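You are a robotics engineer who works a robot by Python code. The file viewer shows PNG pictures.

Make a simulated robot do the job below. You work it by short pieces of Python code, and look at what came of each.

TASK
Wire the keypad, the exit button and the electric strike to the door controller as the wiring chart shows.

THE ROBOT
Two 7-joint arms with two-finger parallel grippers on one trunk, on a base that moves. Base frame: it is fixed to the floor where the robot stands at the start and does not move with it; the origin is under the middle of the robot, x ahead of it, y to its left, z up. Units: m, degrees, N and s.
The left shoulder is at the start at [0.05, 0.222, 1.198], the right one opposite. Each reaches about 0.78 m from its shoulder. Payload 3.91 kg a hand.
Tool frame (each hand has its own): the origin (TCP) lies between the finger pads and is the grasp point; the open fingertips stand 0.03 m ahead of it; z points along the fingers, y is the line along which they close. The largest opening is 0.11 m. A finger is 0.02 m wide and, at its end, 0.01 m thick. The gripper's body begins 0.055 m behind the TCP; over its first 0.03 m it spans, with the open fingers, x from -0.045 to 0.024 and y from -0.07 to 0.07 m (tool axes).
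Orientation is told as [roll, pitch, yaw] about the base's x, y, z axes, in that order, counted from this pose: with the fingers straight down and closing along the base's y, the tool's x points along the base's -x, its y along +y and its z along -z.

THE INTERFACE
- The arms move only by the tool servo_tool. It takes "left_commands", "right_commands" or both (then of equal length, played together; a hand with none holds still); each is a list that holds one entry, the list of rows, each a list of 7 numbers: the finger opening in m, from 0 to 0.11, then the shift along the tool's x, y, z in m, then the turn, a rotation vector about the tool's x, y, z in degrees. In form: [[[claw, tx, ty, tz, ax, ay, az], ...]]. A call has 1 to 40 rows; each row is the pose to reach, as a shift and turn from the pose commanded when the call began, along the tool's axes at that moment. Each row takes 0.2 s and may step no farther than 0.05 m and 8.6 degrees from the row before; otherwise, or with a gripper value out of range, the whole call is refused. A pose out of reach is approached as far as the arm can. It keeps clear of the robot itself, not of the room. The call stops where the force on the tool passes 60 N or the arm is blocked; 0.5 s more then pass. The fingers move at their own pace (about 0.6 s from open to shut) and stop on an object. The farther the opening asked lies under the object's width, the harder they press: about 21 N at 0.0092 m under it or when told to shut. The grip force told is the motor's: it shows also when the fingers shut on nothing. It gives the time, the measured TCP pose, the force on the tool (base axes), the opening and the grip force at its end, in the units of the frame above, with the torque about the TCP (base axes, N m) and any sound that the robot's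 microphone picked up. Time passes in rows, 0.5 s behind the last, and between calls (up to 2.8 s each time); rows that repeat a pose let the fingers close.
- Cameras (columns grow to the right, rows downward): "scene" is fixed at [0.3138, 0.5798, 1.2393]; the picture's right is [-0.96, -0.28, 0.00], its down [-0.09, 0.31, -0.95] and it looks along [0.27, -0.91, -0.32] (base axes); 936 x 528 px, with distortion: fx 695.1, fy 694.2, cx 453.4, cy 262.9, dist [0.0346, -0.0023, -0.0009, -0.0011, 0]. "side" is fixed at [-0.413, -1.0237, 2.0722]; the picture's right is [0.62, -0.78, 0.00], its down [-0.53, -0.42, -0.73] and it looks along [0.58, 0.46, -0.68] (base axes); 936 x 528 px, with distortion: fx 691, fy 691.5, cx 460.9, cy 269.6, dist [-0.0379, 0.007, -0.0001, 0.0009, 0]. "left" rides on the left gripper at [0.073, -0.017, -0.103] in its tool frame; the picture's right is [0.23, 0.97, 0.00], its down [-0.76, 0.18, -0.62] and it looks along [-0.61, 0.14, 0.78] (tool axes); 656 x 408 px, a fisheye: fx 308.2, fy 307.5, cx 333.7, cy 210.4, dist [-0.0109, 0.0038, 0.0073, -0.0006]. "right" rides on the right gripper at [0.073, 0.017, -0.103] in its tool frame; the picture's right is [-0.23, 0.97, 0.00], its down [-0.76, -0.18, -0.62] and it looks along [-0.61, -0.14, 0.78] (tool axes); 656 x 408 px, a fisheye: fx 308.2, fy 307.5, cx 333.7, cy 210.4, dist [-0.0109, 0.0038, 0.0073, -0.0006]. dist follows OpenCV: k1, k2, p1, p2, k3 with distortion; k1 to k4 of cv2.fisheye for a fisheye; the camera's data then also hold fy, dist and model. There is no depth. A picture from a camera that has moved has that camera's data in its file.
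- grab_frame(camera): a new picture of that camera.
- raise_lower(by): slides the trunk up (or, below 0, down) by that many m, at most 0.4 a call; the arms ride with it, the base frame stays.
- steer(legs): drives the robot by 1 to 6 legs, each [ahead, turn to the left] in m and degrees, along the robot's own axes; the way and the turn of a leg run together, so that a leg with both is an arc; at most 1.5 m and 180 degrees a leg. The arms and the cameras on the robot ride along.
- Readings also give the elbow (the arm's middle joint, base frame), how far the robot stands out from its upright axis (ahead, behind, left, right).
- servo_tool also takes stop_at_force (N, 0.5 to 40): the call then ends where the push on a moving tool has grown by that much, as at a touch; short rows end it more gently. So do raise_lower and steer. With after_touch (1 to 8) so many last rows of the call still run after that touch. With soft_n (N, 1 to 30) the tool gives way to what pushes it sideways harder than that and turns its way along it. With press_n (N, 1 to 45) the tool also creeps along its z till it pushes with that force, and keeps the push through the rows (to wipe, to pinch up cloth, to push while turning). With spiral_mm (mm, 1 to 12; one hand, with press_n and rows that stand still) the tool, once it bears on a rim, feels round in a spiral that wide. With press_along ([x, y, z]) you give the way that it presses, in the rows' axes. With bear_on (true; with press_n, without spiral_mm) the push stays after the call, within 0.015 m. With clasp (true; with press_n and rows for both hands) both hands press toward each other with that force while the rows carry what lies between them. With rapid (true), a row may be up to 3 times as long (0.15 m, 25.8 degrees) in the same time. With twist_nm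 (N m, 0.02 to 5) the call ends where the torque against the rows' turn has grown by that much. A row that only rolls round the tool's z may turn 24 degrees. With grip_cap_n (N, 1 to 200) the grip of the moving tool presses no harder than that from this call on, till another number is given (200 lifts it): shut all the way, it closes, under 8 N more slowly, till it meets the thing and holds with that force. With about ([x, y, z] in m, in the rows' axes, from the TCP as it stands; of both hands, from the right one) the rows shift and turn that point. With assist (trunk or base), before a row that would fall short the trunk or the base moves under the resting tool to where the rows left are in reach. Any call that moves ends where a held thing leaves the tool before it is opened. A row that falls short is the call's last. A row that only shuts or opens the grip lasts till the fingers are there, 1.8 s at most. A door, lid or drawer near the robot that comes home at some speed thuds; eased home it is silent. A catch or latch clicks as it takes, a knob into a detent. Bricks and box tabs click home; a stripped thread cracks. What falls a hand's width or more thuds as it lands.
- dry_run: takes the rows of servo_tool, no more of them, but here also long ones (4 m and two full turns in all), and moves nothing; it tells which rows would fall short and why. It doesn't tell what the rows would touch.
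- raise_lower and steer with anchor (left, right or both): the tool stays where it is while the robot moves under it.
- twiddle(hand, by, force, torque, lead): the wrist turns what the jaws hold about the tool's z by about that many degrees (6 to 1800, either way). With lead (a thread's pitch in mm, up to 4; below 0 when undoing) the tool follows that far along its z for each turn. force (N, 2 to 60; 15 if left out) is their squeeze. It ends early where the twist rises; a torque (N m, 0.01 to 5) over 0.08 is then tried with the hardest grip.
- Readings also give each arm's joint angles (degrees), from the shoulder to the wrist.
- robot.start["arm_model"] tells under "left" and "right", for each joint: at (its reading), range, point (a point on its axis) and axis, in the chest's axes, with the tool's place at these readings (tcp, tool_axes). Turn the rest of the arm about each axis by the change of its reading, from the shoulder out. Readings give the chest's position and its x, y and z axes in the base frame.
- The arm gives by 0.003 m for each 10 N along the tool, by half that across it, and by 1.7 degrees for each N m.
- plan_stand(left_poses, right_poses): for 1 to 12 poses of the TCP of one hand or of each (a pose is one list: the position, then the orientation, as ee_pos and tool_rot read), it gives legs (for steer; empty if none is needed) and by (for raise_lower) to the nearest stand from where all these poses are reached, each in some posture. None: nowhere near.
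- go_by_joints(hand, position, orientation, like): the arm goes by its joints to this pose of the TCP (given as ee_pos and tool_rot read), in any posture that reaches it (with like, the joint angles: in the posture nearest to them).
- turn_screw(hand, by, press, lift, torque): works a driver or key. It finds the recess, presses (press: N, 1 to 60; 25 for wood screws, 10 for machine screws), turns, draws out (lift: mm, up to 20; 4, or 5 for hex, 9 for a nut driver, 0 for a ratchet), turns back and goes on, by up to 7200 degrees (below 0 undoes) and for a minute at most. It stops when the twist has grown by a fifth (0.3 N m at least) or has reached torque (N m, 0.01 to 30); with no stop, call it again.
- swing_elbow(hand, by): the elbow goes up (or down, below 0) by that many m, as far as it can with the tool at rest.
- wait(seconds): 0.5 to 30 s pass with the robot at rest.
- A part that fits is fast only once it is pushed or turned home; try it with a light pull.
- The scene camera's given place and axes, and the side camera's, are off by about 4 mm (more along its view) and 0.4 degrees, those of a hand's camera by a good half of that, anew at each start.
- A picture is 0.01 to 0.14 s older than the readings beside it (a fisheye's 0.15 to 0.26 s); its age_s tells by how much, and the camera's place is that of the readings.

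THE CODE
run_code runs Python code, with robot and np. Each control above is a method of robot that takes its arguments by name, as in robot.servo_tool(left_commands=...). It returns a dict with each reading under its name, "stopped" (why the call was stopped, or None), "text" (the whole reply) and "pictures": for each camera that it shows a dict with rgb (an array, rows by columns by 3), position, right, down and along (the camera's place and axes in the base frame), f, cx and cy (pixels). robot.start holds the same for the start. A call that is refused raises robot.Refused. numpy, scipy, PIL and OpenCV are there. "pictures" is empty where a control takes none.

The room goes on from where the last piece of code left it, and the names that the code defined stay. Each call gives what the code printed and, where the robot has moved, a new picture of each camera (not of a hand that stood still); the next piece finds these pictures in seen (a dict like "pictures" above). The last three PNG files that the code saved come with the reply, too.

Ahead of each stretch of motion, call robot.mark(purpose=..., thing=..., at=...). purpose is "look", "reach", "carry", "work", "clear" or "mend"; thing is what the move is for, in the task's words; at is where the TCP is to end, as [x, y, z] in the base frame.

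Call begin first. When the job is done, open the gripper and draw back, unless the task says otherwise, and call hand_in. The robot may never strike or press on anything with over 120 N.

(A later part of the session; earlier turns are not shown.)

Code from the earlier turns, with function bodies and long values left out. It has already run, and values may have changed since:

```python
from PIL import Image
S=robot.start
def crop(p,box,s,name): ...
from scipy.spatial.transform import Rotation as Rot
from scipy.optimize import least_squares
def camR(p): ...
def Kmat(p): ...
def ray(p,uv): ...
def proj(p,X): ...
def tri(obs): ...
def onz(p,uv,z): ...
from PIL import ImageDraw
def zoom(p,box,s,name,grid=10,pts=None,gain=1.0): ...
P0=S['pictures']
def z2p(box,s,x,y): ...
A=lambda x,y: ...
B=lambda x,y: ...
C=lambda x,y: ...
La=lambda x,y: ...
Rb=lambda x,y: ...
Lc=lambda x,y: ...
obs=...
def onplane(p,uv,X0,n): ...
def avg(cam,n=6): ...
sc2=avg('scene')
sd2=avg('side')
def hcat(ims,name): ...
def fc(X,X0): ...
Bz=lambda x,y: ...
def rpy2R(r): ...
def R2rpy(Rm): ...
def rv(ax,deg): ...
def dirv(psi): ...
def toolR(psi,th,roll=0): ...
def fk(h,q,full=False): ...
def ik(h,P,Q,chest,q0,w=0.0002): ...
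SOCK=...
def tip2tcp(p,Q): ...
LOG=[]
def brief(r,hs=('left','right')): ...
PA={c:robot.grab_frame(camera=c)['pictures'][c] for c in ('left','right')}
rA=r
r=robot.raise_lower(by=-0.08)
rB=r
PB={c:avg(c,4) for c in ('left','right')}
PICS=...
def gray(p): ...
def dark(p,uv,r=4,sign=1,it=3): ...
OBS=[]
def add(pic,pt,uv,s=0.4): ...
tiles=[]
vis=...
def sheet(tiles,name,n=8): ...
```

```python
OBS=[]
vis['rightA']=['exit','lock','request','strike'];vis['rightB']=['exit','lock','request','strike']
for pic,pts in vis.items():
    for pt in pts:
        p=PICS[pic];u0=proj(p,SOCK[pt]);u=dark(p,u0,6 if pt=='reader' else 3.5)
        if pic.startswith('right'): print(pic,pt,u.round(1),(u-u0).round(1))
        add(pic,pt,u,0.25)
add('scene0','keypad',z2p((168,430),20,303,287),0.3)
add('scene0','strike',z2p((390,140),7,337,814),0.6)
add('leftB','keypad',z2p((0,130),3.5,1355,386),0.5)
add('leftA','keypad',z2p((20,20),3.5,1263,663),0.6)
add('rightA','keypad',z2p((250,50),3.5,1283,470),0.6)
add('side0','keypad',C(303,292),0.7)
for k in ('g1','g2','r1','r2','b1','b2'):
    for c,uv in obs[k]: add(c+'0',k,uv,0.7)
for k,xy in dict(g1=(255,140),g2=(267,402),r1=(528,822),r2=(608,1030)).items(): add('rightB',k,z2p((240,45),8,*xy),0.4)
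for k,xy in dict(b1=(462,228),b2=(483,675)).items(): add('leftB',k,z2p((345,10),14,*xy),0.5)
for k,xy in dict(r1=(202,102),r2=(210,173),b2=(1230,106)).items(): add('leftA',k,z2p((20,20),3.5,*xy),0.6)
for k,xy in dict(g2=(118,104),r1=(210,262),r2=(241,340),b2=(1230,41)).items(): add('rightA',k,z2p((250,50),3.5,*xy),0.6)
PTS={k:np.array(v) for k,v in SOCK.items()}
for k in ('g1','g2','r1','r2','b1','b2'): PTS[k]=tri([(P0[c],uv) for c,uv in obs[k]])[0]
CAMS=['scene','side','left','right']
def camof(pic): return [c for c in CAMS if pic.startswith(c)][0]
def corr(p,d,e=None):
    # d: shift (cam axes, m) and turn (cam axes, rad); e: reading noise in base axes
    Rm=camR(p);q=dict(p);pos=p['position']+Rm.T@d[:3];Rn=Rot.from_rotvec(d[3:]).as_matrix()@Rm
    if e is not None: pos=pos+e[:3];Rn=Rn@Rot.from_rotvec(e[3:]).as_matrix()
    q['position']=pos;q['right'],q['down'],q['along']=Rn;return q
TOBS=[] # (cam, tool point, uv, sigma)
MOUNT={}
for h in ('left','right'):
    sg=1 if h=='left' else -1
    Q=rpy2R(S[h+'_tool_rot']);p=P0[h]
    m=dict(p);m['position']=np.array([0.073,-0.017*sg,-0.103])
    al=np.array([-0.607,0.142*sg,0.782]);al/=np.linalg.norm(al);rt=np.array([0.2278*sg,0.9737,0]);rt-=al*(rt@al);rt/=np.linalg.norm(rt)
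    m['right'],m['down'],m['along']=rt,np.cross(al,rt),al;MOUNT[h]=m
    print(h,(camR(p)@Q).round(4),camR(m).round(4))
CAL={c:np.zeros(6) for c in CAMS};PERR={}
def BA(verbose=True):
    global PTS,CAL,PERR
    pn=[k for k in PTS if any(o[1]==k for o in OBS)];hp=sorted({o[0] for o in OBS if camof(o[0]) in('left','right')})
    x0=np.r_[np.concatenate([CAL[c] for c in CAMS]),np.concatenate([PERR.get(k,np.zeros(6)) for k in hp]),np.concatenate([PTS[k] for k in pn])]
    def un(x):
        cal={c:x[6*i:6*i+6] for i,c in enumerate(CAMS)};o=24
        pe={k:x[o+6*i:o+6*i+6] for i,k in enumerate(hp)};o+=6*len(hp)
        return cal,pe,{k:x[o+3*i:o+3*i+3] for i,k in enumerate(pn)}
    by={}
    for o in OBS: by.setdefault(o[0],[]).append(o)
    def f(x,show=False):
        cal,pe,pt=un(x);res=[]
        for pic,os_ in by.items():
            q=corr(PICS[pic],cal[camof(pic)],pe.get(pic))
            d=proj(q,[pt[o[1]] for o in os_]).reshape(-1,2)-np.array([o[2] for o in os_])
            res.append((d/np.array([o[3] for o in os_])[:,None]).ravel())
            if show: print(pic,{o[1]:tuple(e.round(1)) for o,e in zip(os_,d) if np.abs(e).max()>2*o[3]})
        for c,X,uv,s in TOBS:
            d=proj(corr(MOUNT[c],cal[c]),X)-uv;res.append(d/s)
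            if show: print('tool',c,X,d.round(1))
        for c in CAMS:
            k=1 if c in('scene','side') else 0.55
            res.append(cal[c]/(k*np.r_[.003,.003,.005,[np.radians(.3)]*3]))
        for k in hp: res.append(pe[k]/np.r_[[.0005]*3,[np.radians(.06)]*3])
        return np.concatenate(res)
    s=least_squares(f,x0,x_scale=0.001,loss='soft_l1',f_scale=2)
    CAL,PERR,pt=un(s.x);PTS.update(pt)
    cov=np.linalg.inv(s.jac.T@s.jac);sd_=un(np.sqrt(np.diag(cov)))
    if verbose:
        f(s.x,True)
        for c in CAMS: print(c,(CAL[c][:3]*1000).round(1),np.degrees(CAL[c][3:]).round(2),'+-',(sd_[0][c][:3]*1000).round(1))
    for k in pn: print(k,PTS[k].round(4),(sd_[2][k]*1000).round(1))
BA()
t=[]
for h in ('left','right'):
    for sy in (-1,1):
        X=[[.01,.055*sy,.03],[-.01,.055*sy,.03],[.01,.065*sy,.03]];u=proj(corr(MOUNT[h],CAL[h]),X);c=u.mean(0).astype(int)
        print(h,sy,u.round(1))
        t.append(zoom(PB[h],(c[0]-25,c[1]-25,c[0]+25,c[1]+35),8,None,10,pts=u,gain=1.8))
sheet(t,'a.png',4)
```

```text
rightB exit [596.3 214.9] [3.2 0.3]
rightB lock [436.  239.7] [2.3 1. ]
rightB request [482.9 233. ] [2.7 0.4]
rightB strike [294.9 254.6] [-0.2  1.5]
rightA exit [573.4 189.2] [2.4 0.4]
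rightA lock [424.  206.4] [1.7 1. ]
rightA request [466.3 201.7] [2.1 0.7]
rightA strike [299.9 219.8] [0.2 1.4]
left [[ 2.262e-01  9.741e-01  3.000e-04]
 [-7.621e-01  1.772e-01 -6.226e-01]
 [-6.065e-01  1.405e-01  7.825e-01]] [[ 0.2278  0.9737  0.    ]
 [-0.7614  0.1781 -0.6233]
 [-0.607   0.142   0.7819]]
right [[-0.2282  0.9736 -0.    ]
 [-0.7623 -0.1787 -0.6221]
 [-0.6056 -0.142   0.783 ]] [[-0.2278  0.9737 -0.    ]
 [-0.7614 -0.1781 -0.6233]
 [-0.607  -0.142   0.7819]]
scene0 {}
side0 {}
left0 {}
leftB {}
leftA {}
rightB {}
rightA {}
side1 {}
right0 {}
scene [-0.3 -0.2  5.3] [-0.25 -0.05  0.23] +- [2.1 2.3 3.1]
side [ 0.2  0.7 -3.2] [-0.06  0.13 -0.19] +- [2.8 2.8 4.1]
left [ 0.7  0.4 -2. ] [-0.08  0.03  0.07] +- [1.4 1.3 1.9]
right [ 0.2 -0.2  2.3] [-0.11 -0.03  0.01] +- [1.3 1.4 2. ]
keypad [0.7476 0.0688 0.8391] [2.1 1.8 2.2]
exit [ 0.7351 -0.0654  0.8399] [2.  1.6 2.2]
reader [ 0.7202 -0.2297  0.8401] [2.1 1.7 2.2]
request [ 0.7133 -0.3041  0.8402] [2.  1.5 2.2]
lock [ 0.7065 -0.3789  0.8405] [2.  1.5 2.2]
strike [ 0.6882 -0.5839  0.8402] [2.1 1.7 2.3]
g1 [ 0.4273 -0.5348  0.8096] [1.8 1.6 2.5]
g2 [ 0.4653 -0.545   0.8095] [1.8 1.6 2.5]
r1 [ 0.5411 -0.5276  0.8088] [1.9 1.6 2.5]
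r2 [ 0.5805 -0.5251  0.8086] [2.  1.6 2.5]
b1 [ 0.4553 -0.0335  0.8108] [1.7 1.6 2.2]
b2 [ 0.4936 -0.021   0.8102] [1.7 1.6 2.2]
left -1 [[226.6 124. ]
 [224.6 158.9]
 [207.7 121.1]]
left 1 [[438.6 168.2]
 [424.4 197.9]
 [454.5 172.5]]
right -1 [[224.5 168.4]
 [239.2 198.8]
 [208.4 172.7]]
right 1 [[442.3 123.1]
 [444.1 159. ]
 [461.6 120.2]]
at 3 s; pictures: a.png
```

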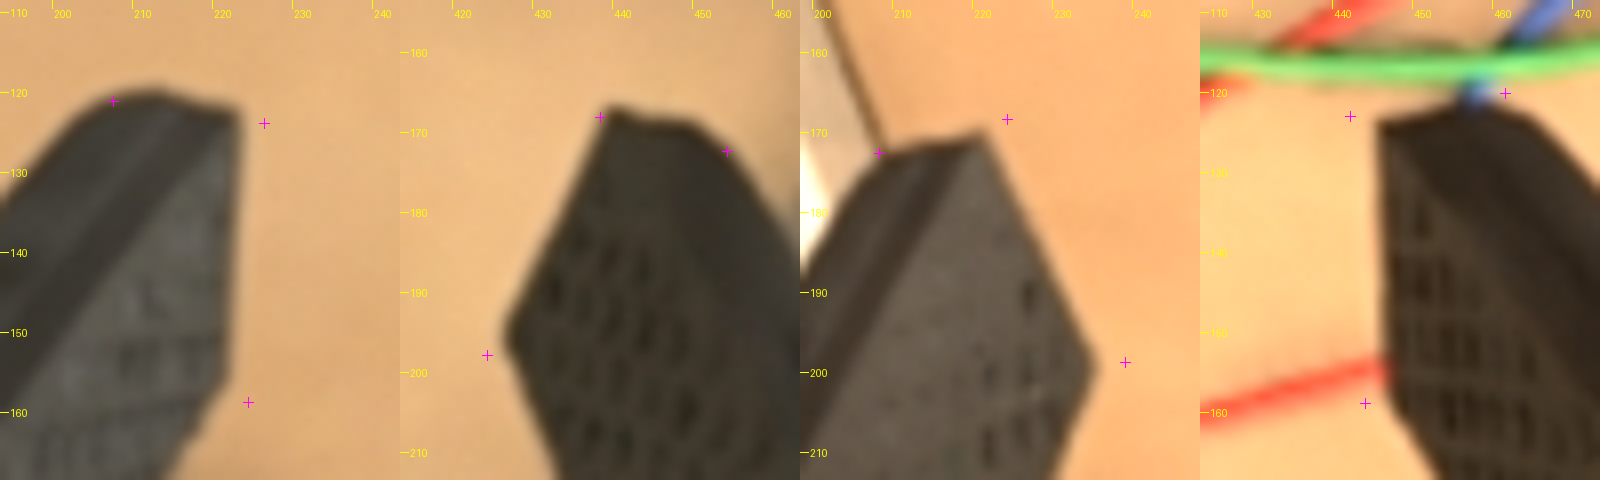

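```python
from scipy.spatial.transform import Slerp
from scipy.interpolate import CubicSpline, PchipInterpolator
CMD={}; LAST={'r':rB}
for h in ('left','right'):
    ps=[np.array(rB[h+'_ee_pos']),np.array(rA[h+'_ee_pos'])+[0,0,-0.08],np.array(S[h+'_ee_pos'])+[0.1203,0,-0.08]]
    CMD[h]=[np.mean(ps,0),rpy2R(np.mean([rB[h+'_tool_rot'],rA[h+'_tool_rot']],0)),0.11]
def path(start,wps,v=0.04,w=7.0,nmin=2,ease=True):
    """start, wps: (pos,R,grip). one flowing path through them; returns list of (pos,R,grip)"""
    K=[start]+list(wps)
    P=np.array([k[0] for k in K]);G=np.array([k[2] for k in K]);Rs=Rot.from_matrix([k[1] for k in K])
    seg=[max(np.linalg.norm(P[i+1]-P[i])/v,np.degrees((Rs[i+1]*Rs[i].inv()).magnitude())/w,0.3) for i in range(len(K)-1)]
    T=np.r_[0,np.cumsum(seg)]
    fp=PchipInterpolator(T,P) if len(K)>2 else (lambda t:P[0]+np.outer(t/T[-1],P[1]-P[0]))
    sl=Slerp(T,Rs)
    n=max(nmin,int(np.ceil(T[-1]))+(2 if ease else 0))
    while True:
        wt=np.ones(n)
        if ease and n>=4: wt[0]=.45;wt[1]=.85;wt[-1]=.3;wt[-2]=.7
        t=np.minimum(np.cumsum(wt)/wt.sum()*T[-1],T[-1])
        pp=fp(t);rr=sl(t);gg=np.interp(t,T,G)
        ap=np.vstack([P[0],pp]);ar=Rot.concatenate([Rs[0],rr])
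        if np.linalg.norm(np.diff(ap,axis=0),axis=1).max()<0.048 and np.degrees((ar[1:]*ar[:-1].inv()).magnitude()).max()<8.3:break
        n+=1
    return [(pp[i],rr[i].as_matrix(),float(gg[i])) for i in range(n)]
def rows_of(h,poses):
    p0,Q0,_=CMD[h]
    return [[float(np.clip(g,0,0.11))]+list(map(float,Q0.T@(p-p0)))+list(map(float,np.degrees(Rot.from_matrix(Q0.T@Q).as_rotvec()))) for p,Q,g in poses]
def pad(a,n): return list(a)+[a[-1]]*(n-len(a))
def dry(left=None,right=None):
    kw={};n=max(len(x) for x in (left,right) if x)
    if left: kw['left_commands']=[rows_of('left',pad(left,n))]
    if right: kw['right_commands']=[rows_of('right',pad(right,n))]
    r=robot.dry_run(**kw);print(n,'rows:',r['text']);return r
def meas(r,h): return np.array(r[h+'_ee_pos']),rpy2R(r[h+'_tool_rot'])
def go(left=None,right=None,gain=0.3,**kw):
    n=max(len(x) for x in (left,right) if x);hs={}
    if left: hs['left']=pad(left,n)
    if right: hs['right']=pad(right,n)
    for h,ps in hs.items(): kw[h+'_commands']=[rows_of(h,ps)]
    r=robot.servo_tool(**kw);LAST['r']=r;LOG.append(r)
    for h,ps in hs.items():
        p,Q,g=ps[-1];pm,Qm=meas(r,h)
        e=pm-p;er=Rot.from_matrix(Qm@Q.T).as_rotvec()
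        print(h,'err mm',(e*1000).round(1),'deg',np.degrees(er).round(2))
        if r['stopped'] or 'press_n' in kw or 'soft_n' in kw: CMD[h]=[pm,Qm,g]
        else: CMD[h]=[p+gain*e,Rot.from_rotvec(gain*er).as_matrix()@Q,g]
    brief(r,list(hs));
    extra=[l for l in r['text'].split('\n') if not any(l.startswith(s) for s in('time','left_','right_','trunk travel','robot x','stands out','chest '))]
    if extra: print('\n'.join(extra))
    return r
def simq(h,poses,q=None,step=3):
    q=np.array(LAST['r'][h+'_joint angles']) if q is None else q;ch=np.array(LAST['r']['chest position'])
    for i,(p,Q,g) in enumerate(poses):
        q,e,a=ik(h,p,Q,ch,q,w=0.002)
        if i%step==0 or i==len(poses)-1: print(i,q.round(0),round(e,1),round(a,1),'elb',(fk(h,q,1)[2][3]+ch).round(2),'wr',(fk(h,q,1)[2][5]+ch).round(2))
    return q
def cp(pic): return corr(PICS[pic],CAL[camof(pic)],PERR.get(pic))
zt=0.803
for nm,xy in [('b1 rear',(305,238)),('b1 front',(622,226)),('b1 tip',(783,224)),('b2 rear',(332,690)),('b2 front',(640,679)),('b2 tip',(800,676))]:
    print(nm,onz(cp('leftB'),z2p((345,10),14,*xy),zt+0.014).round(4))
for psl in (108,-72):
    print('==',psl)
    Qp=toolR(psl,0);pre=(np.array([0.4855,0.002,0.89]),Qp,0.028)
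    p1=path(CMD['left'],[pre]);q=simq('left',p1,step=50)
    Qh=rv(dirv(10),-60)@toolR(psl-98,0)
    p2=path(pre,[(tip2tcp([0.57,-0.06,0.90],Qh),Qh,0)]);simq('left',p2,q)
Qt=toolR(10,40,30);simq('right',path(CMD['right'],[(tip2tcp([0.545,-0.065,0.90],Qt),Qt,0.04)]))
```

```text
b1 rear [ 0.4595 -0.0465  0.817 ]
b1 front [ 0.4511 -0.022   0.817 ]
b1 tip [ 0.4468 -0.0093  0.817 ]
b2 rear [ 0.497  -0.0341  0.817 ]
b2 front [ 0.4888 -0.0094  0.817 ]
b2 tip [0.4845 0.0037 0.817 ]
== 108
0 [113.   1. -90.  80. -68.  94. -98.] 0.0 0.0 elb [0.44 0.21 1.23] wr [ 0.52 -0.07  1.26]
17 [  99.   15. -106.  105.  -85.   74.   17.] 0.0 0.0 elb [0.46 0.28 1.16] wr [0.49 0.   1.08]
0 [  98.   15. -106.  106.  -88.   74.   15.] 0.0 0.0 elb [0.46 0.28 1.15] wr [0.48 0.   1.08]
3 [  96.   20. -104.  112. -100.   69.    5.] 0.0 0.0 elb [0.46 0.3  1.14] wr [0.47 0.02 1.08]
6 [  92.   25. -102.  116. -112.   61.   -9.] 0.0 0.0 elb [0.45 0.33 1.13] wr [0.46 0.05 1.07]
9 [  88.   31. -100.  118. -120.   50.  -27.] 0.0 0.0 elb [0.43 0.36 1.1 ] wr [0.47 0.08 1.06]
12 [  84.   36.  -99.  115. -118.   35.  -52.] 0.0 0.0 elb [0.42 0.38 1.09] wr [0.49 0.1  1.04]
15 [ 78.  37. -96. 107. -92.  24. -99.] 0.0 0.0 elb [0.41 0.39 1.07] wr [0.52 0.12 1.02]
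17 [  72.   37.  -88.  104.  -81.   27. -118.] 0.0 0.0 elb [0.41 0.38 1.04] wr [0.54 0.13 1.01]
== -72
0 [ 112.    2.  -90.   80.  -68.   94. -103.] 0.0 0.0 elb [0.45 0.21 1.23] wr [ 0.52 -0.07  1.26]
12 [  95.   16. -102.  105.  -88.   78. -163.] 0.0 0.0 elb [0.46 0.28 1.14] wr [0.49 0.   1.08]
0 [  95.   16. -102.  106.  -90.   77. -164.] 0.0 0.0 elb [0.46 0.29 1.14] wr [0.48 0.   1.08]
3 [ 112.   14. -120.  113.  -91.   52. -172.] 0.8 0.5 elb [0.45 0.27 1.22] wr [0.47 0.02 1.08]
6 [ 128.    5. -139.  117. -101.   22. -171.] 0.1 0.0 elb [0.41 0.23 1.29] wr [0.46 0.05 1.07]
9 [ 124.   10. -141.  118. -139.   16. -158.] 0.0 0.0 elb [0.42 0.26 1.27] wr [0.47 0.08 1.06]
12 [ 115.   21. -136.  115. -159.   10. -168.] 0.0 0.0 elb [0.43 0.32 1.22] wr [0.49 0.1  1.04]
15 [ 116.   19. -136.  106. -164.   -4. -172.] 13.4 9.7 elb [0.43 0.3  1.23] wr [0.53 0.1  1.05]
17 [ 117.   17. -137.  103. -164.   -9. -172.] 19.9 14.6 elb [0.43 0.29 1.24] wr [0.54 0.09 1.05]
0 [  40.   89.  -17.  105.   96. -110.   17.] 0.1 0.0 elb [ 0.19 -0.52  1.12] wr [ 0.45 -0.46  1.23]
3 [ 38.  88. -21. 120.  99. -91.  33.] 0.0 0.0 elb [ 0.2  -0.52  1.11] wr [ 0.44 -0.39  1.19]
6 [ 40.  76. -29. 132.  85. -79.  50.] 0.0 0.0 elb [ 0.24 -0.51  1.07] wr [ 0.43 -0.31  1.14]
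9 [ 39.  58. -41. 136.  59. -73.  65.] 0.0 0.0 elb [ 0.29 -0.47  1.  ] wr [ 0.42 -0.23  1.09]
12 [ 37.  45. -49. 134.  39. -69.  71.] 0.0 0.0 elb [ 0.31 -0.42  0.95] wr [ 0.42 -0.17  1.05]
at 3 s; pictures: none, as the robot has not moved
```

```python
Qp=toolR(108.3,0);pre=(np.array([0.4849,0.0025,0.885]),Qp,0.028)
p1=path(CMD['left'],[pre]);dry(left=p1)
robot.mark(purpose='reach',thing='blue cable plug',at=[0.4849,0.0025,0.836])
r=go(left=p1)
def snap(name,cam,n=3):
    p=avg(cam,n);PICS[name]=p;return p
p=snap('leftC','left')
zoom(p,(250,90,410,290),5,'a.png',10,gain=1.3)
```

```text
18 rows: every row is in reach
left err mm [-1.1  0.3 -1.9] deg [0.03 0.22 0.2 ]
stopped: None t 7.3
left [0.4838, 0.0028, 0.8831] [0.2, -0.1, 108.5] F [0.8, -0.3, -0.5] M [-0.02, 0.0, 0.04] w 0.0277 g 0.0 q [96.8, 14.9, -105.8, 105.5, -87.1, 74.8, 17.8]
left joints allow a turn about the tool's z of: [190.0, -150.0]
at 7 s; pictures: scene, left, side, a.png
```

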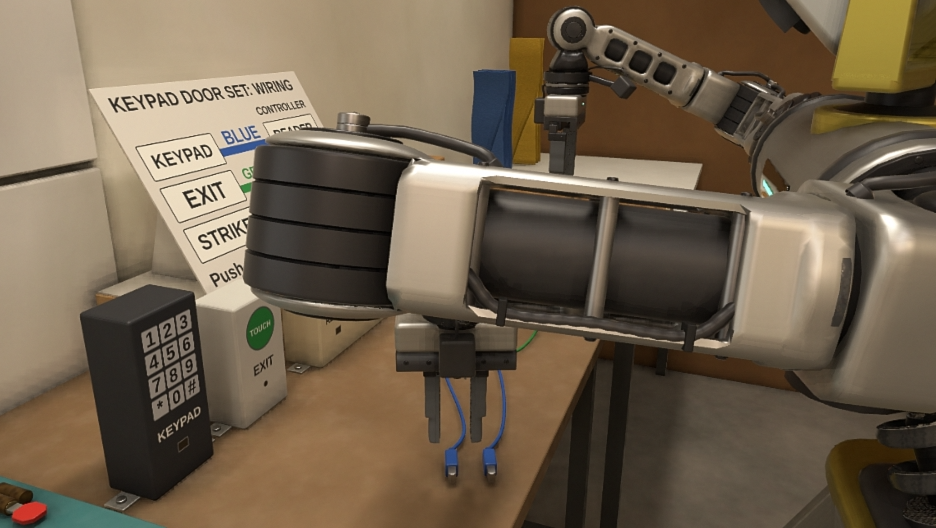

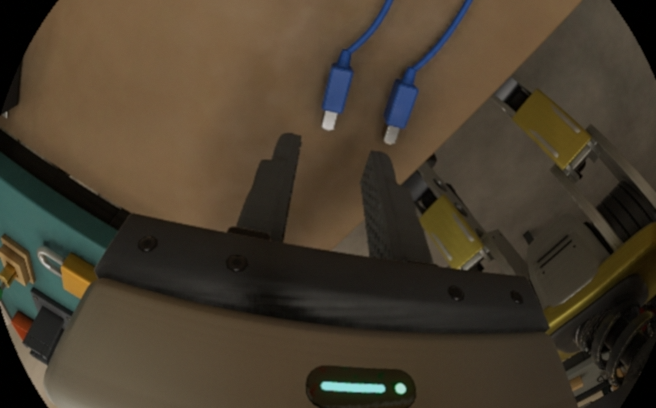

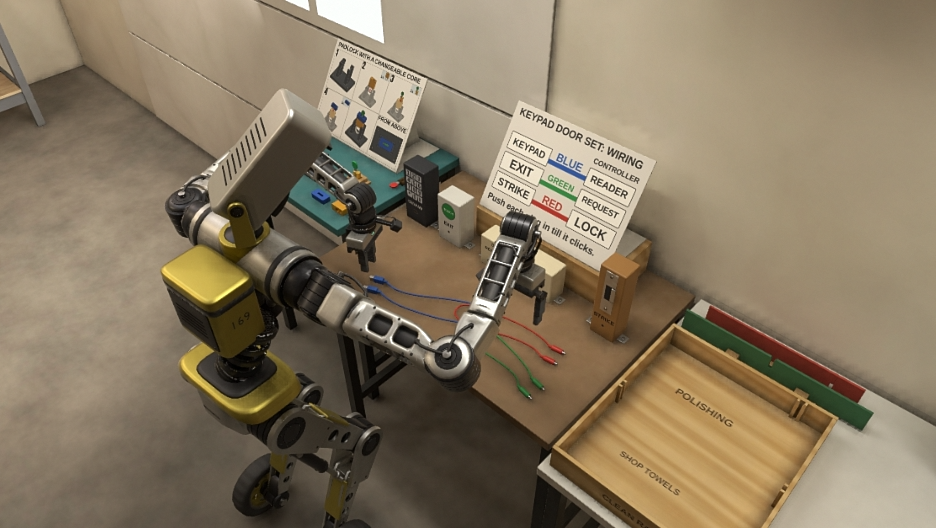

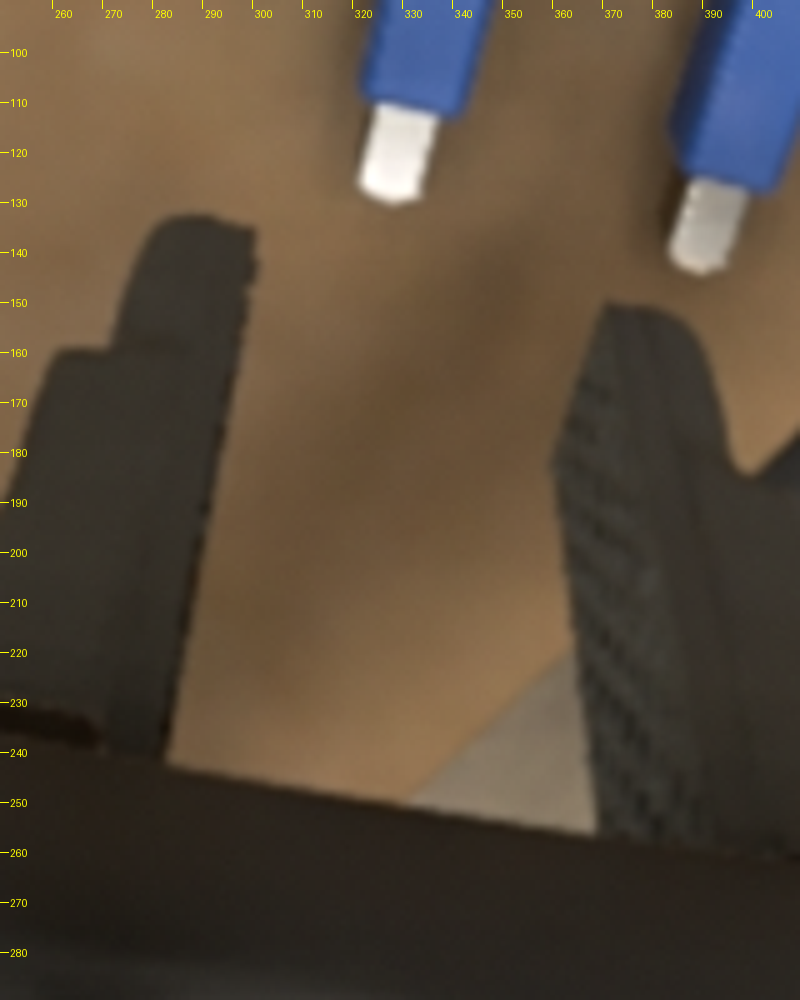

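```python
p=snap('leftC','left');print(p['position'],p['age_s'],p['along'])
m=corr(MOUNT['left'],CAL['left'])
print(proj(m,[[.01,-.014,.03],[.01,.014,.03],[-.01,.014,.03]]).round(1))
zoom(p,(280,40,430,190),8,'a.png',10,gain=1.3)
sc3=avg('scene');PICS['scene1']=sc3
Pm,Qm=meas(r,'left')
X=[Pm+Qm@np.array(v) for v in [[-.01,-.014,.03],[-.01,.014,.03],[-.01,-.024,.03],[-.01,.024,.03]]]
zoom(sc3,(410,380,510,495),10,'b.png',10,pts=proj(cp('scene1'),X),gain=1.4)
```

```text
[ 0.5246 -0.061   0.9879] 0.208 [-0.3283  0.5293 -0.7824]
[[308.7 138.4]
 [364.8 150.2]
 [354.1 183.1]]
at 7 s; pictures: a.png, b.png
```

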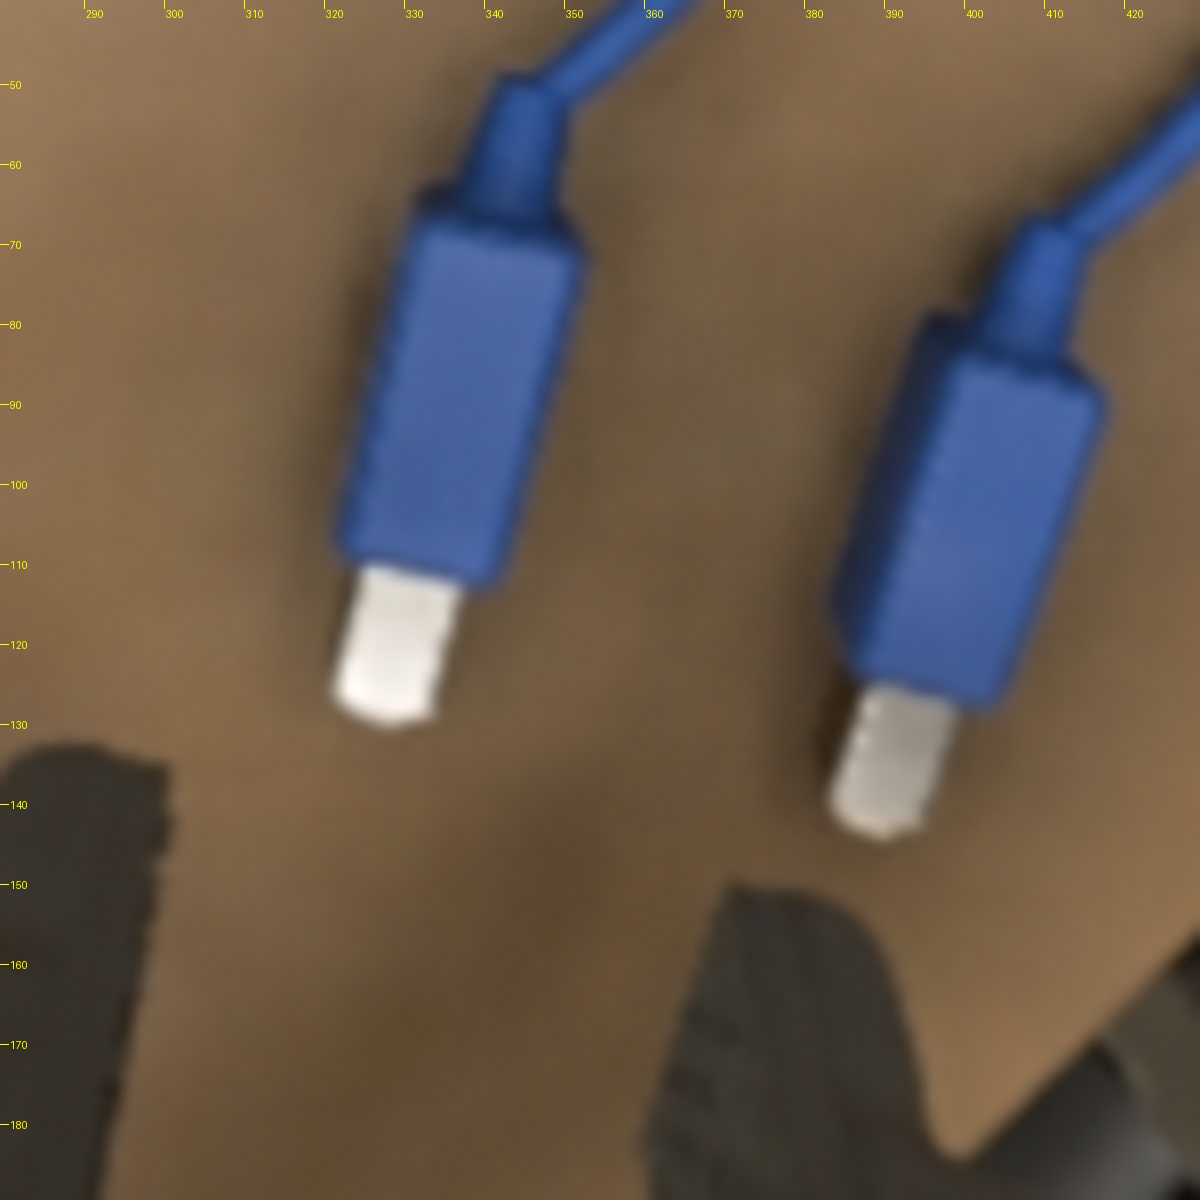

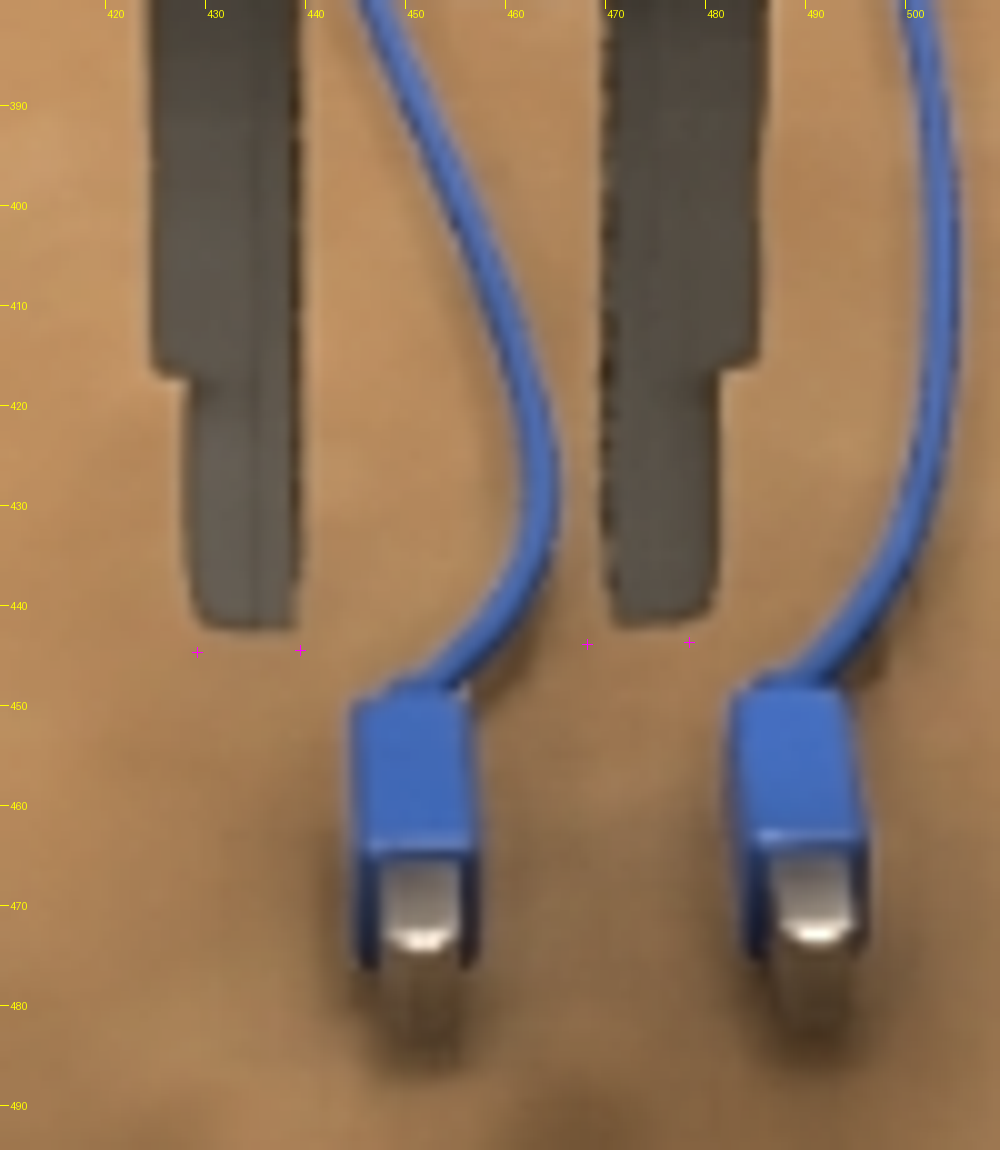

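```python
def settle(hs=('left','right'),t=0.5):
    r=robot.wait(seconds=t);LAST['r']=r;brief(r,hs);return r
r=settle(['left'])
old=PICS['leftC'];p=snap('leftC','left');print(p['position'],p['age_s'],p['along'])
zoom(p,(280,40,430,190),8,'a.png',10,gain=1.3)
PICS['scene1']=sc3=avg('scene')
Pm,Qm=meas(r,'left')
X=[Pm+Qm@np.array(v) for v in [[-.01,-.014,.03],[-.01,.014,.03],[-.01,-.024,.03],[-.01,.024,.03]]]
zoom(sc3,(410,380,510,495),10,'b.png',10,pts=proj(cp('scene1'),X),gain=1.4)
```

```text
stopped: None t 7.8
left [0.4839, 0.0028, 0.8831] [0.2, -0.1, 108.5] F [0.5, 0.5, 0.0] M [0.01, 0.02, -0.03] w 0.0277 g 0.0 q [96.8, 14.9, -105.8, 105.4, -87.1, 74.8, 17.8]
[ 0.5247 -0.061   0.9879] 0.218 [-0.3283  0.5292 -0.7824]
at 8 s; pictures: scene, side, a.png, b.png
```

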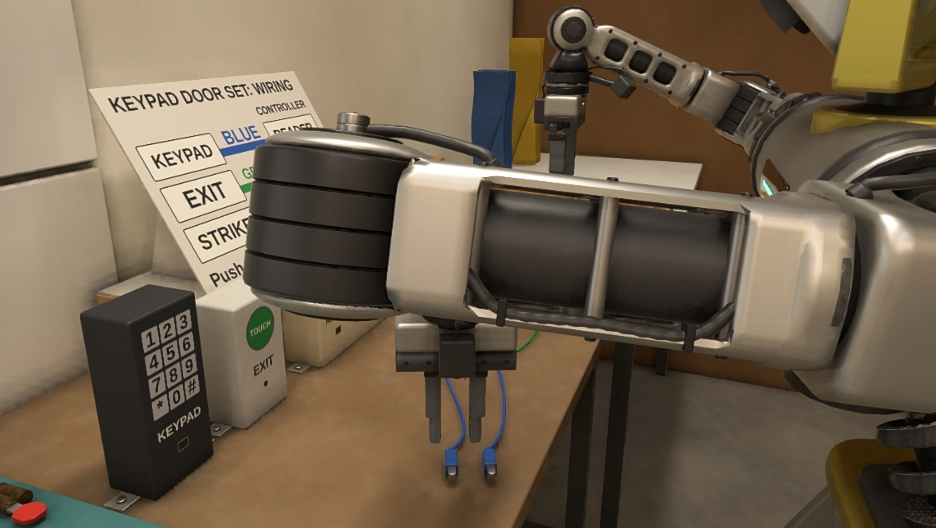

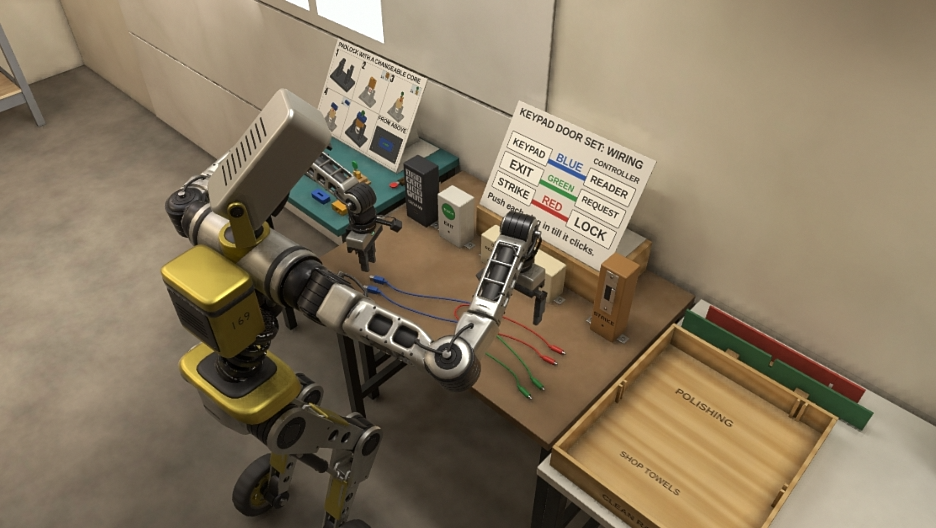

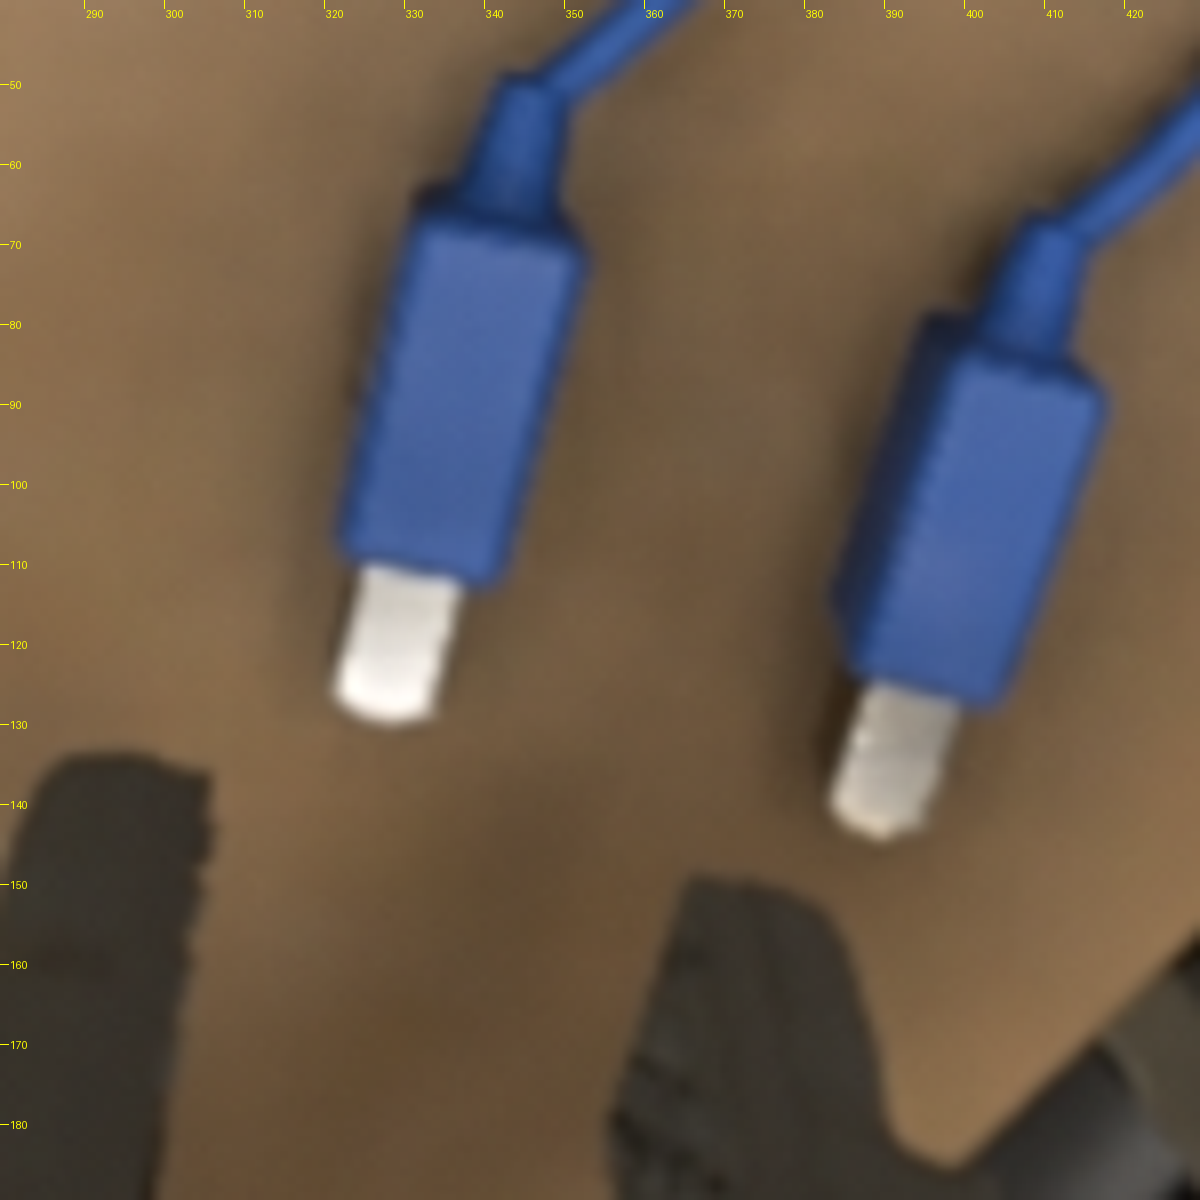

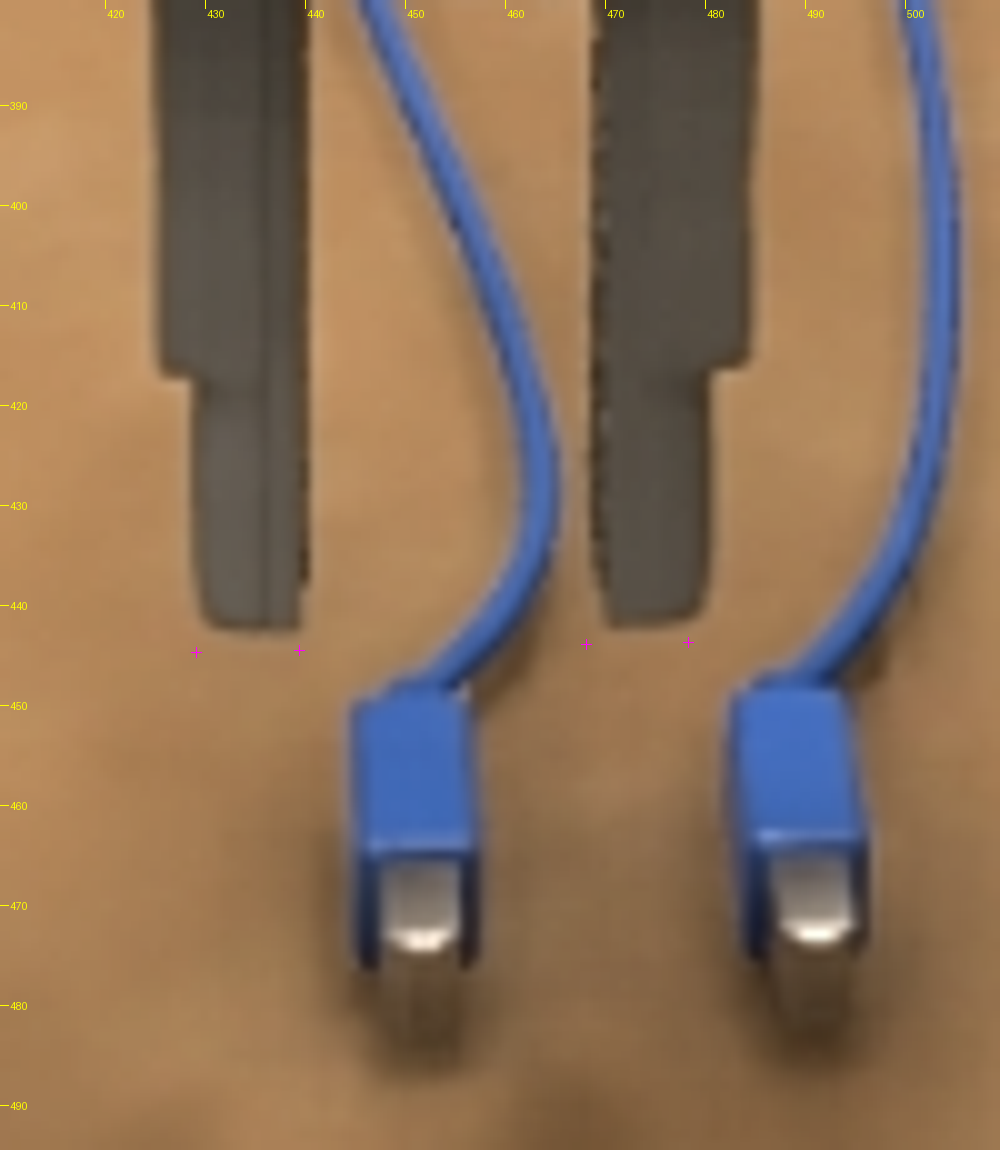

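```python
for k,xy in dict(b2f=(415,574),b2r=(500,238),b1f=(922,693),b1r=(1025,372)).items(): add('leftC',k,z2p((280,40),8,*xy),0.6)
for k,xy in dict(b2f=(302,452),b2r=(287,168),b1f=(1005,432),b1r=(968,165)).items(): add('scene0',k,Bz(*xy),0.5)
for k,xy in dict(b1r=(305,238),b1f=(622,226),b2r=(332,690),b2f=(640,679)).items(): add('leftB',k,z2p((345,10),14,*xy),0.5)
for k in ('b2f','b2r','b1f','b1r'): PTS[k]=tri([(cp(o[0]),o[2]) for o in OBS if o[1]==k])[0]
TOBS=[('left',np.array([.01,-.0146,.03]),np.array(z2p((280,40),8,212,773)),1.0),('left',np.array([.01,.0146,.03]),np.array(z2p((280,40),8,690,876)),1.0),
 ('left',np.array([.01,-.0557,.03]),np.array([223.5,122]),1.0),('left',np.array([.01,.0557,.03]),np.array([439.3,166.5]),1.0),
 ('left',np.array([-.01,-.0557,.03]),np.array([222,156.5]),1.5),('left',np.array([-.01,.0557,.03]),np.array([426,195.5]),1.5),
 ('right',np.array([.01,-.0557,.03]),np.array([221.7,169.5]),1.0),('right',np.array([.01,.0557,.03]),np.array([445.3,123.5]),1.0),
 ('right',np.array([-.01,-.0557,.03]),np.array([235.7,199.5]),1.5),('right',np.array([-.01,.0557,.03]),np.array([446.5,157.5]),1.5)]
BA()
def tcp_of(pic):
    p=PICS[pic];h=camof(pic);m=MOUNT[h];Q=camR(p).T@camR(m);return p['position']-Q@m['position'],Q
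print(tcp_of('leftC')[0],PERR['leftC'][:3],CMD['left'][0])
Pe=np.array([0.4843,0.0027,0.8843])
print(proj(cp('scene1'),Pe+Qm@np.array([-.01,0,.03])),z2p((410,380),10,453,631))
Xf=PTS['b2f'];a=(PTS['b2f']-PTS['b2r']);print(np.linalg.norm(a),np.degrees(np.arctan2(a[1],a[0])));a[2]=0;a/=np.linalg.norm(a)
print('bottom',onplane(cp('scene0'),Bz(300,665),Xf,a),'tip',onz(cp('leftC'),z2p((280,40),8,385,718),Xf[2]-0.002))
```

```text
scene0 {}
side0 {}
left0 {}
leftB {}
leftA {}
rightB {}
rightA {}
side1 {}
right0 {}
leftC {}
tool left [ 0.01   -0.0146  0.03  ] [0.1 0. ]
tool left [0.01   0.0146 0.03  ] [-0.6 -0.5]
tool left [ 0.01   -0.0557  0.03  ] [-0.2 -0.2]
tool left [0.01   0.0557 0.03  ] [0.2 0.2]
tool left [-0.01   -0.0557  0.03  ] [-0.4  0.5]
tool left [-0.01    0.0557  0.03  ] [-0.7  1.1]
tool right [ 0.01   -0.0557  0.03  ] [-0.1 -0.2]
tool right [0.01   0.0557 0.03  ] [-0.6 -0.9]
tool right [-0.01   -0.0557  0.03  ] [1.  0.4]
tool right [-0.01    0.0557  0.03  ] [-0.   1.5]
scene [-1.6  0.5  3.1] [-0.18 -0.03  0.13] +- [1.7 1.9 2.4]
side [ 0.4  1.2 -5.3] [-0.08  0.12 -0.26] +- [2.8 2.8 3.6]
left [ 1.   1.  -0.8] [-0.04 -0.04 -0.01] +- [0.4 0.4 0.6]
right [ 0.1 -0.8  4.2] [-0.07 -0.12 -0.07] +- [0.4 0.5 0.7]
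keypad [0.7499 0.0706 0.8378] [1.1 1.  1.4]
exit [ 0.7373 -0.064   0.8383] [0.9 0.6 1.3]
reader [ 0.7223 -0.2287  0.8382] [1.  0.9 1.4]
request [ 0.7154 -0.3033  0.8382] [0.9 0.6 1.2]
lock [ 0.7086 -0.3783  0.8383] [0.9 0.6 1.2]
strike [ 0.6901 -0.5838  0.8377] [1.1 0.9 1.4]
g1 [ 0.4287 -0.5344  0.807 ] [0.8 0.8 1.7]
g2 [ 0.4667 -0.5447  0.8069] [0.8 0.8 1.7]
r1 [ 0.5427 -0.5272  0.8062] [1.  0.8 1.6]
r2 [ 0.5822 -0.5248  0.806 ] [1.  0.8 1.6]
b1 [ 0.4568 -0.0319  0.8089] [0.7 0.7 1.4]
b2 [ 0.4952 -0.0193  0.8084] [0.6 0.6 1.3]
b2f [ 0.4907 -0.0066  0.8128] [0.5 0.6 1.3]
b2r [ 0.4993 -0.0321  0.8134] [0.5 0.5 1.4]
b1f [ 0.4526 -0.0196  0.8131] [0.6 0.6 1.3]
b1r [ 0.4614 -0.0449  0.8126] [0.6 0.5 1.3]
[0.48528458 0.00266214 0.88484526] [-2.37913395e-04 -2.91854723e-04 -3.03426411e-05] [0.48457 0.00259 0.88443]
[455.34719095 440.8578364 ] (454.8, 442.6)
0.02692022319531144 108.62058258454097
bottom [ 0.4908116  -0.00657683  0.79851214] tip [0.48586239 0.00569035 0.810761  ]
at 8 s; pictures: none, as the robot has not moved
```

```python
Qp=toolR(108.5,0);G=PTS['b2f']+0.0125*dirv(108.5);G[2]=0.8326
CMD['left'][0]=np.array([0.4846,0.0026,0.8845])
p1=path(CMD['left'],[(G,Qp,0.028)],v=0.02)
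robot.mark(purpose='reach',thing='blue cable plug',at=list(G))
r=go(left=p1+[(G,Qp,0.0)],gain=0.2)
p=snap('leftD','left');zoom(p,(280,60,400,200),7,'a.png',10,gain=1.5)
PICS['scene2']=avg('scene');zoom(PICS['scene2'],(410,420,510,500),10,'b.png',10,gain=1.5)
```

```text
left err mm [-1.   1.  -1.2] deg [0.03 0.22 0.  ]
stopped: None t 9.6
left [0.4857, 0.0062, 0.8314] [0.2, -0.1, 108.5] F [1.3, 0.6, 0.3] M [0.01, -0.03, 0.0] w 0.007 g 20.9 q [92.2, 13.7, -110.9, 103.0, -92.4, 69.8, 17.8]
left joints allow a turn about the tool's z of: [190.0, -150.0]
at 10 s; pictures: scene, left, side, a.png, b.png
```

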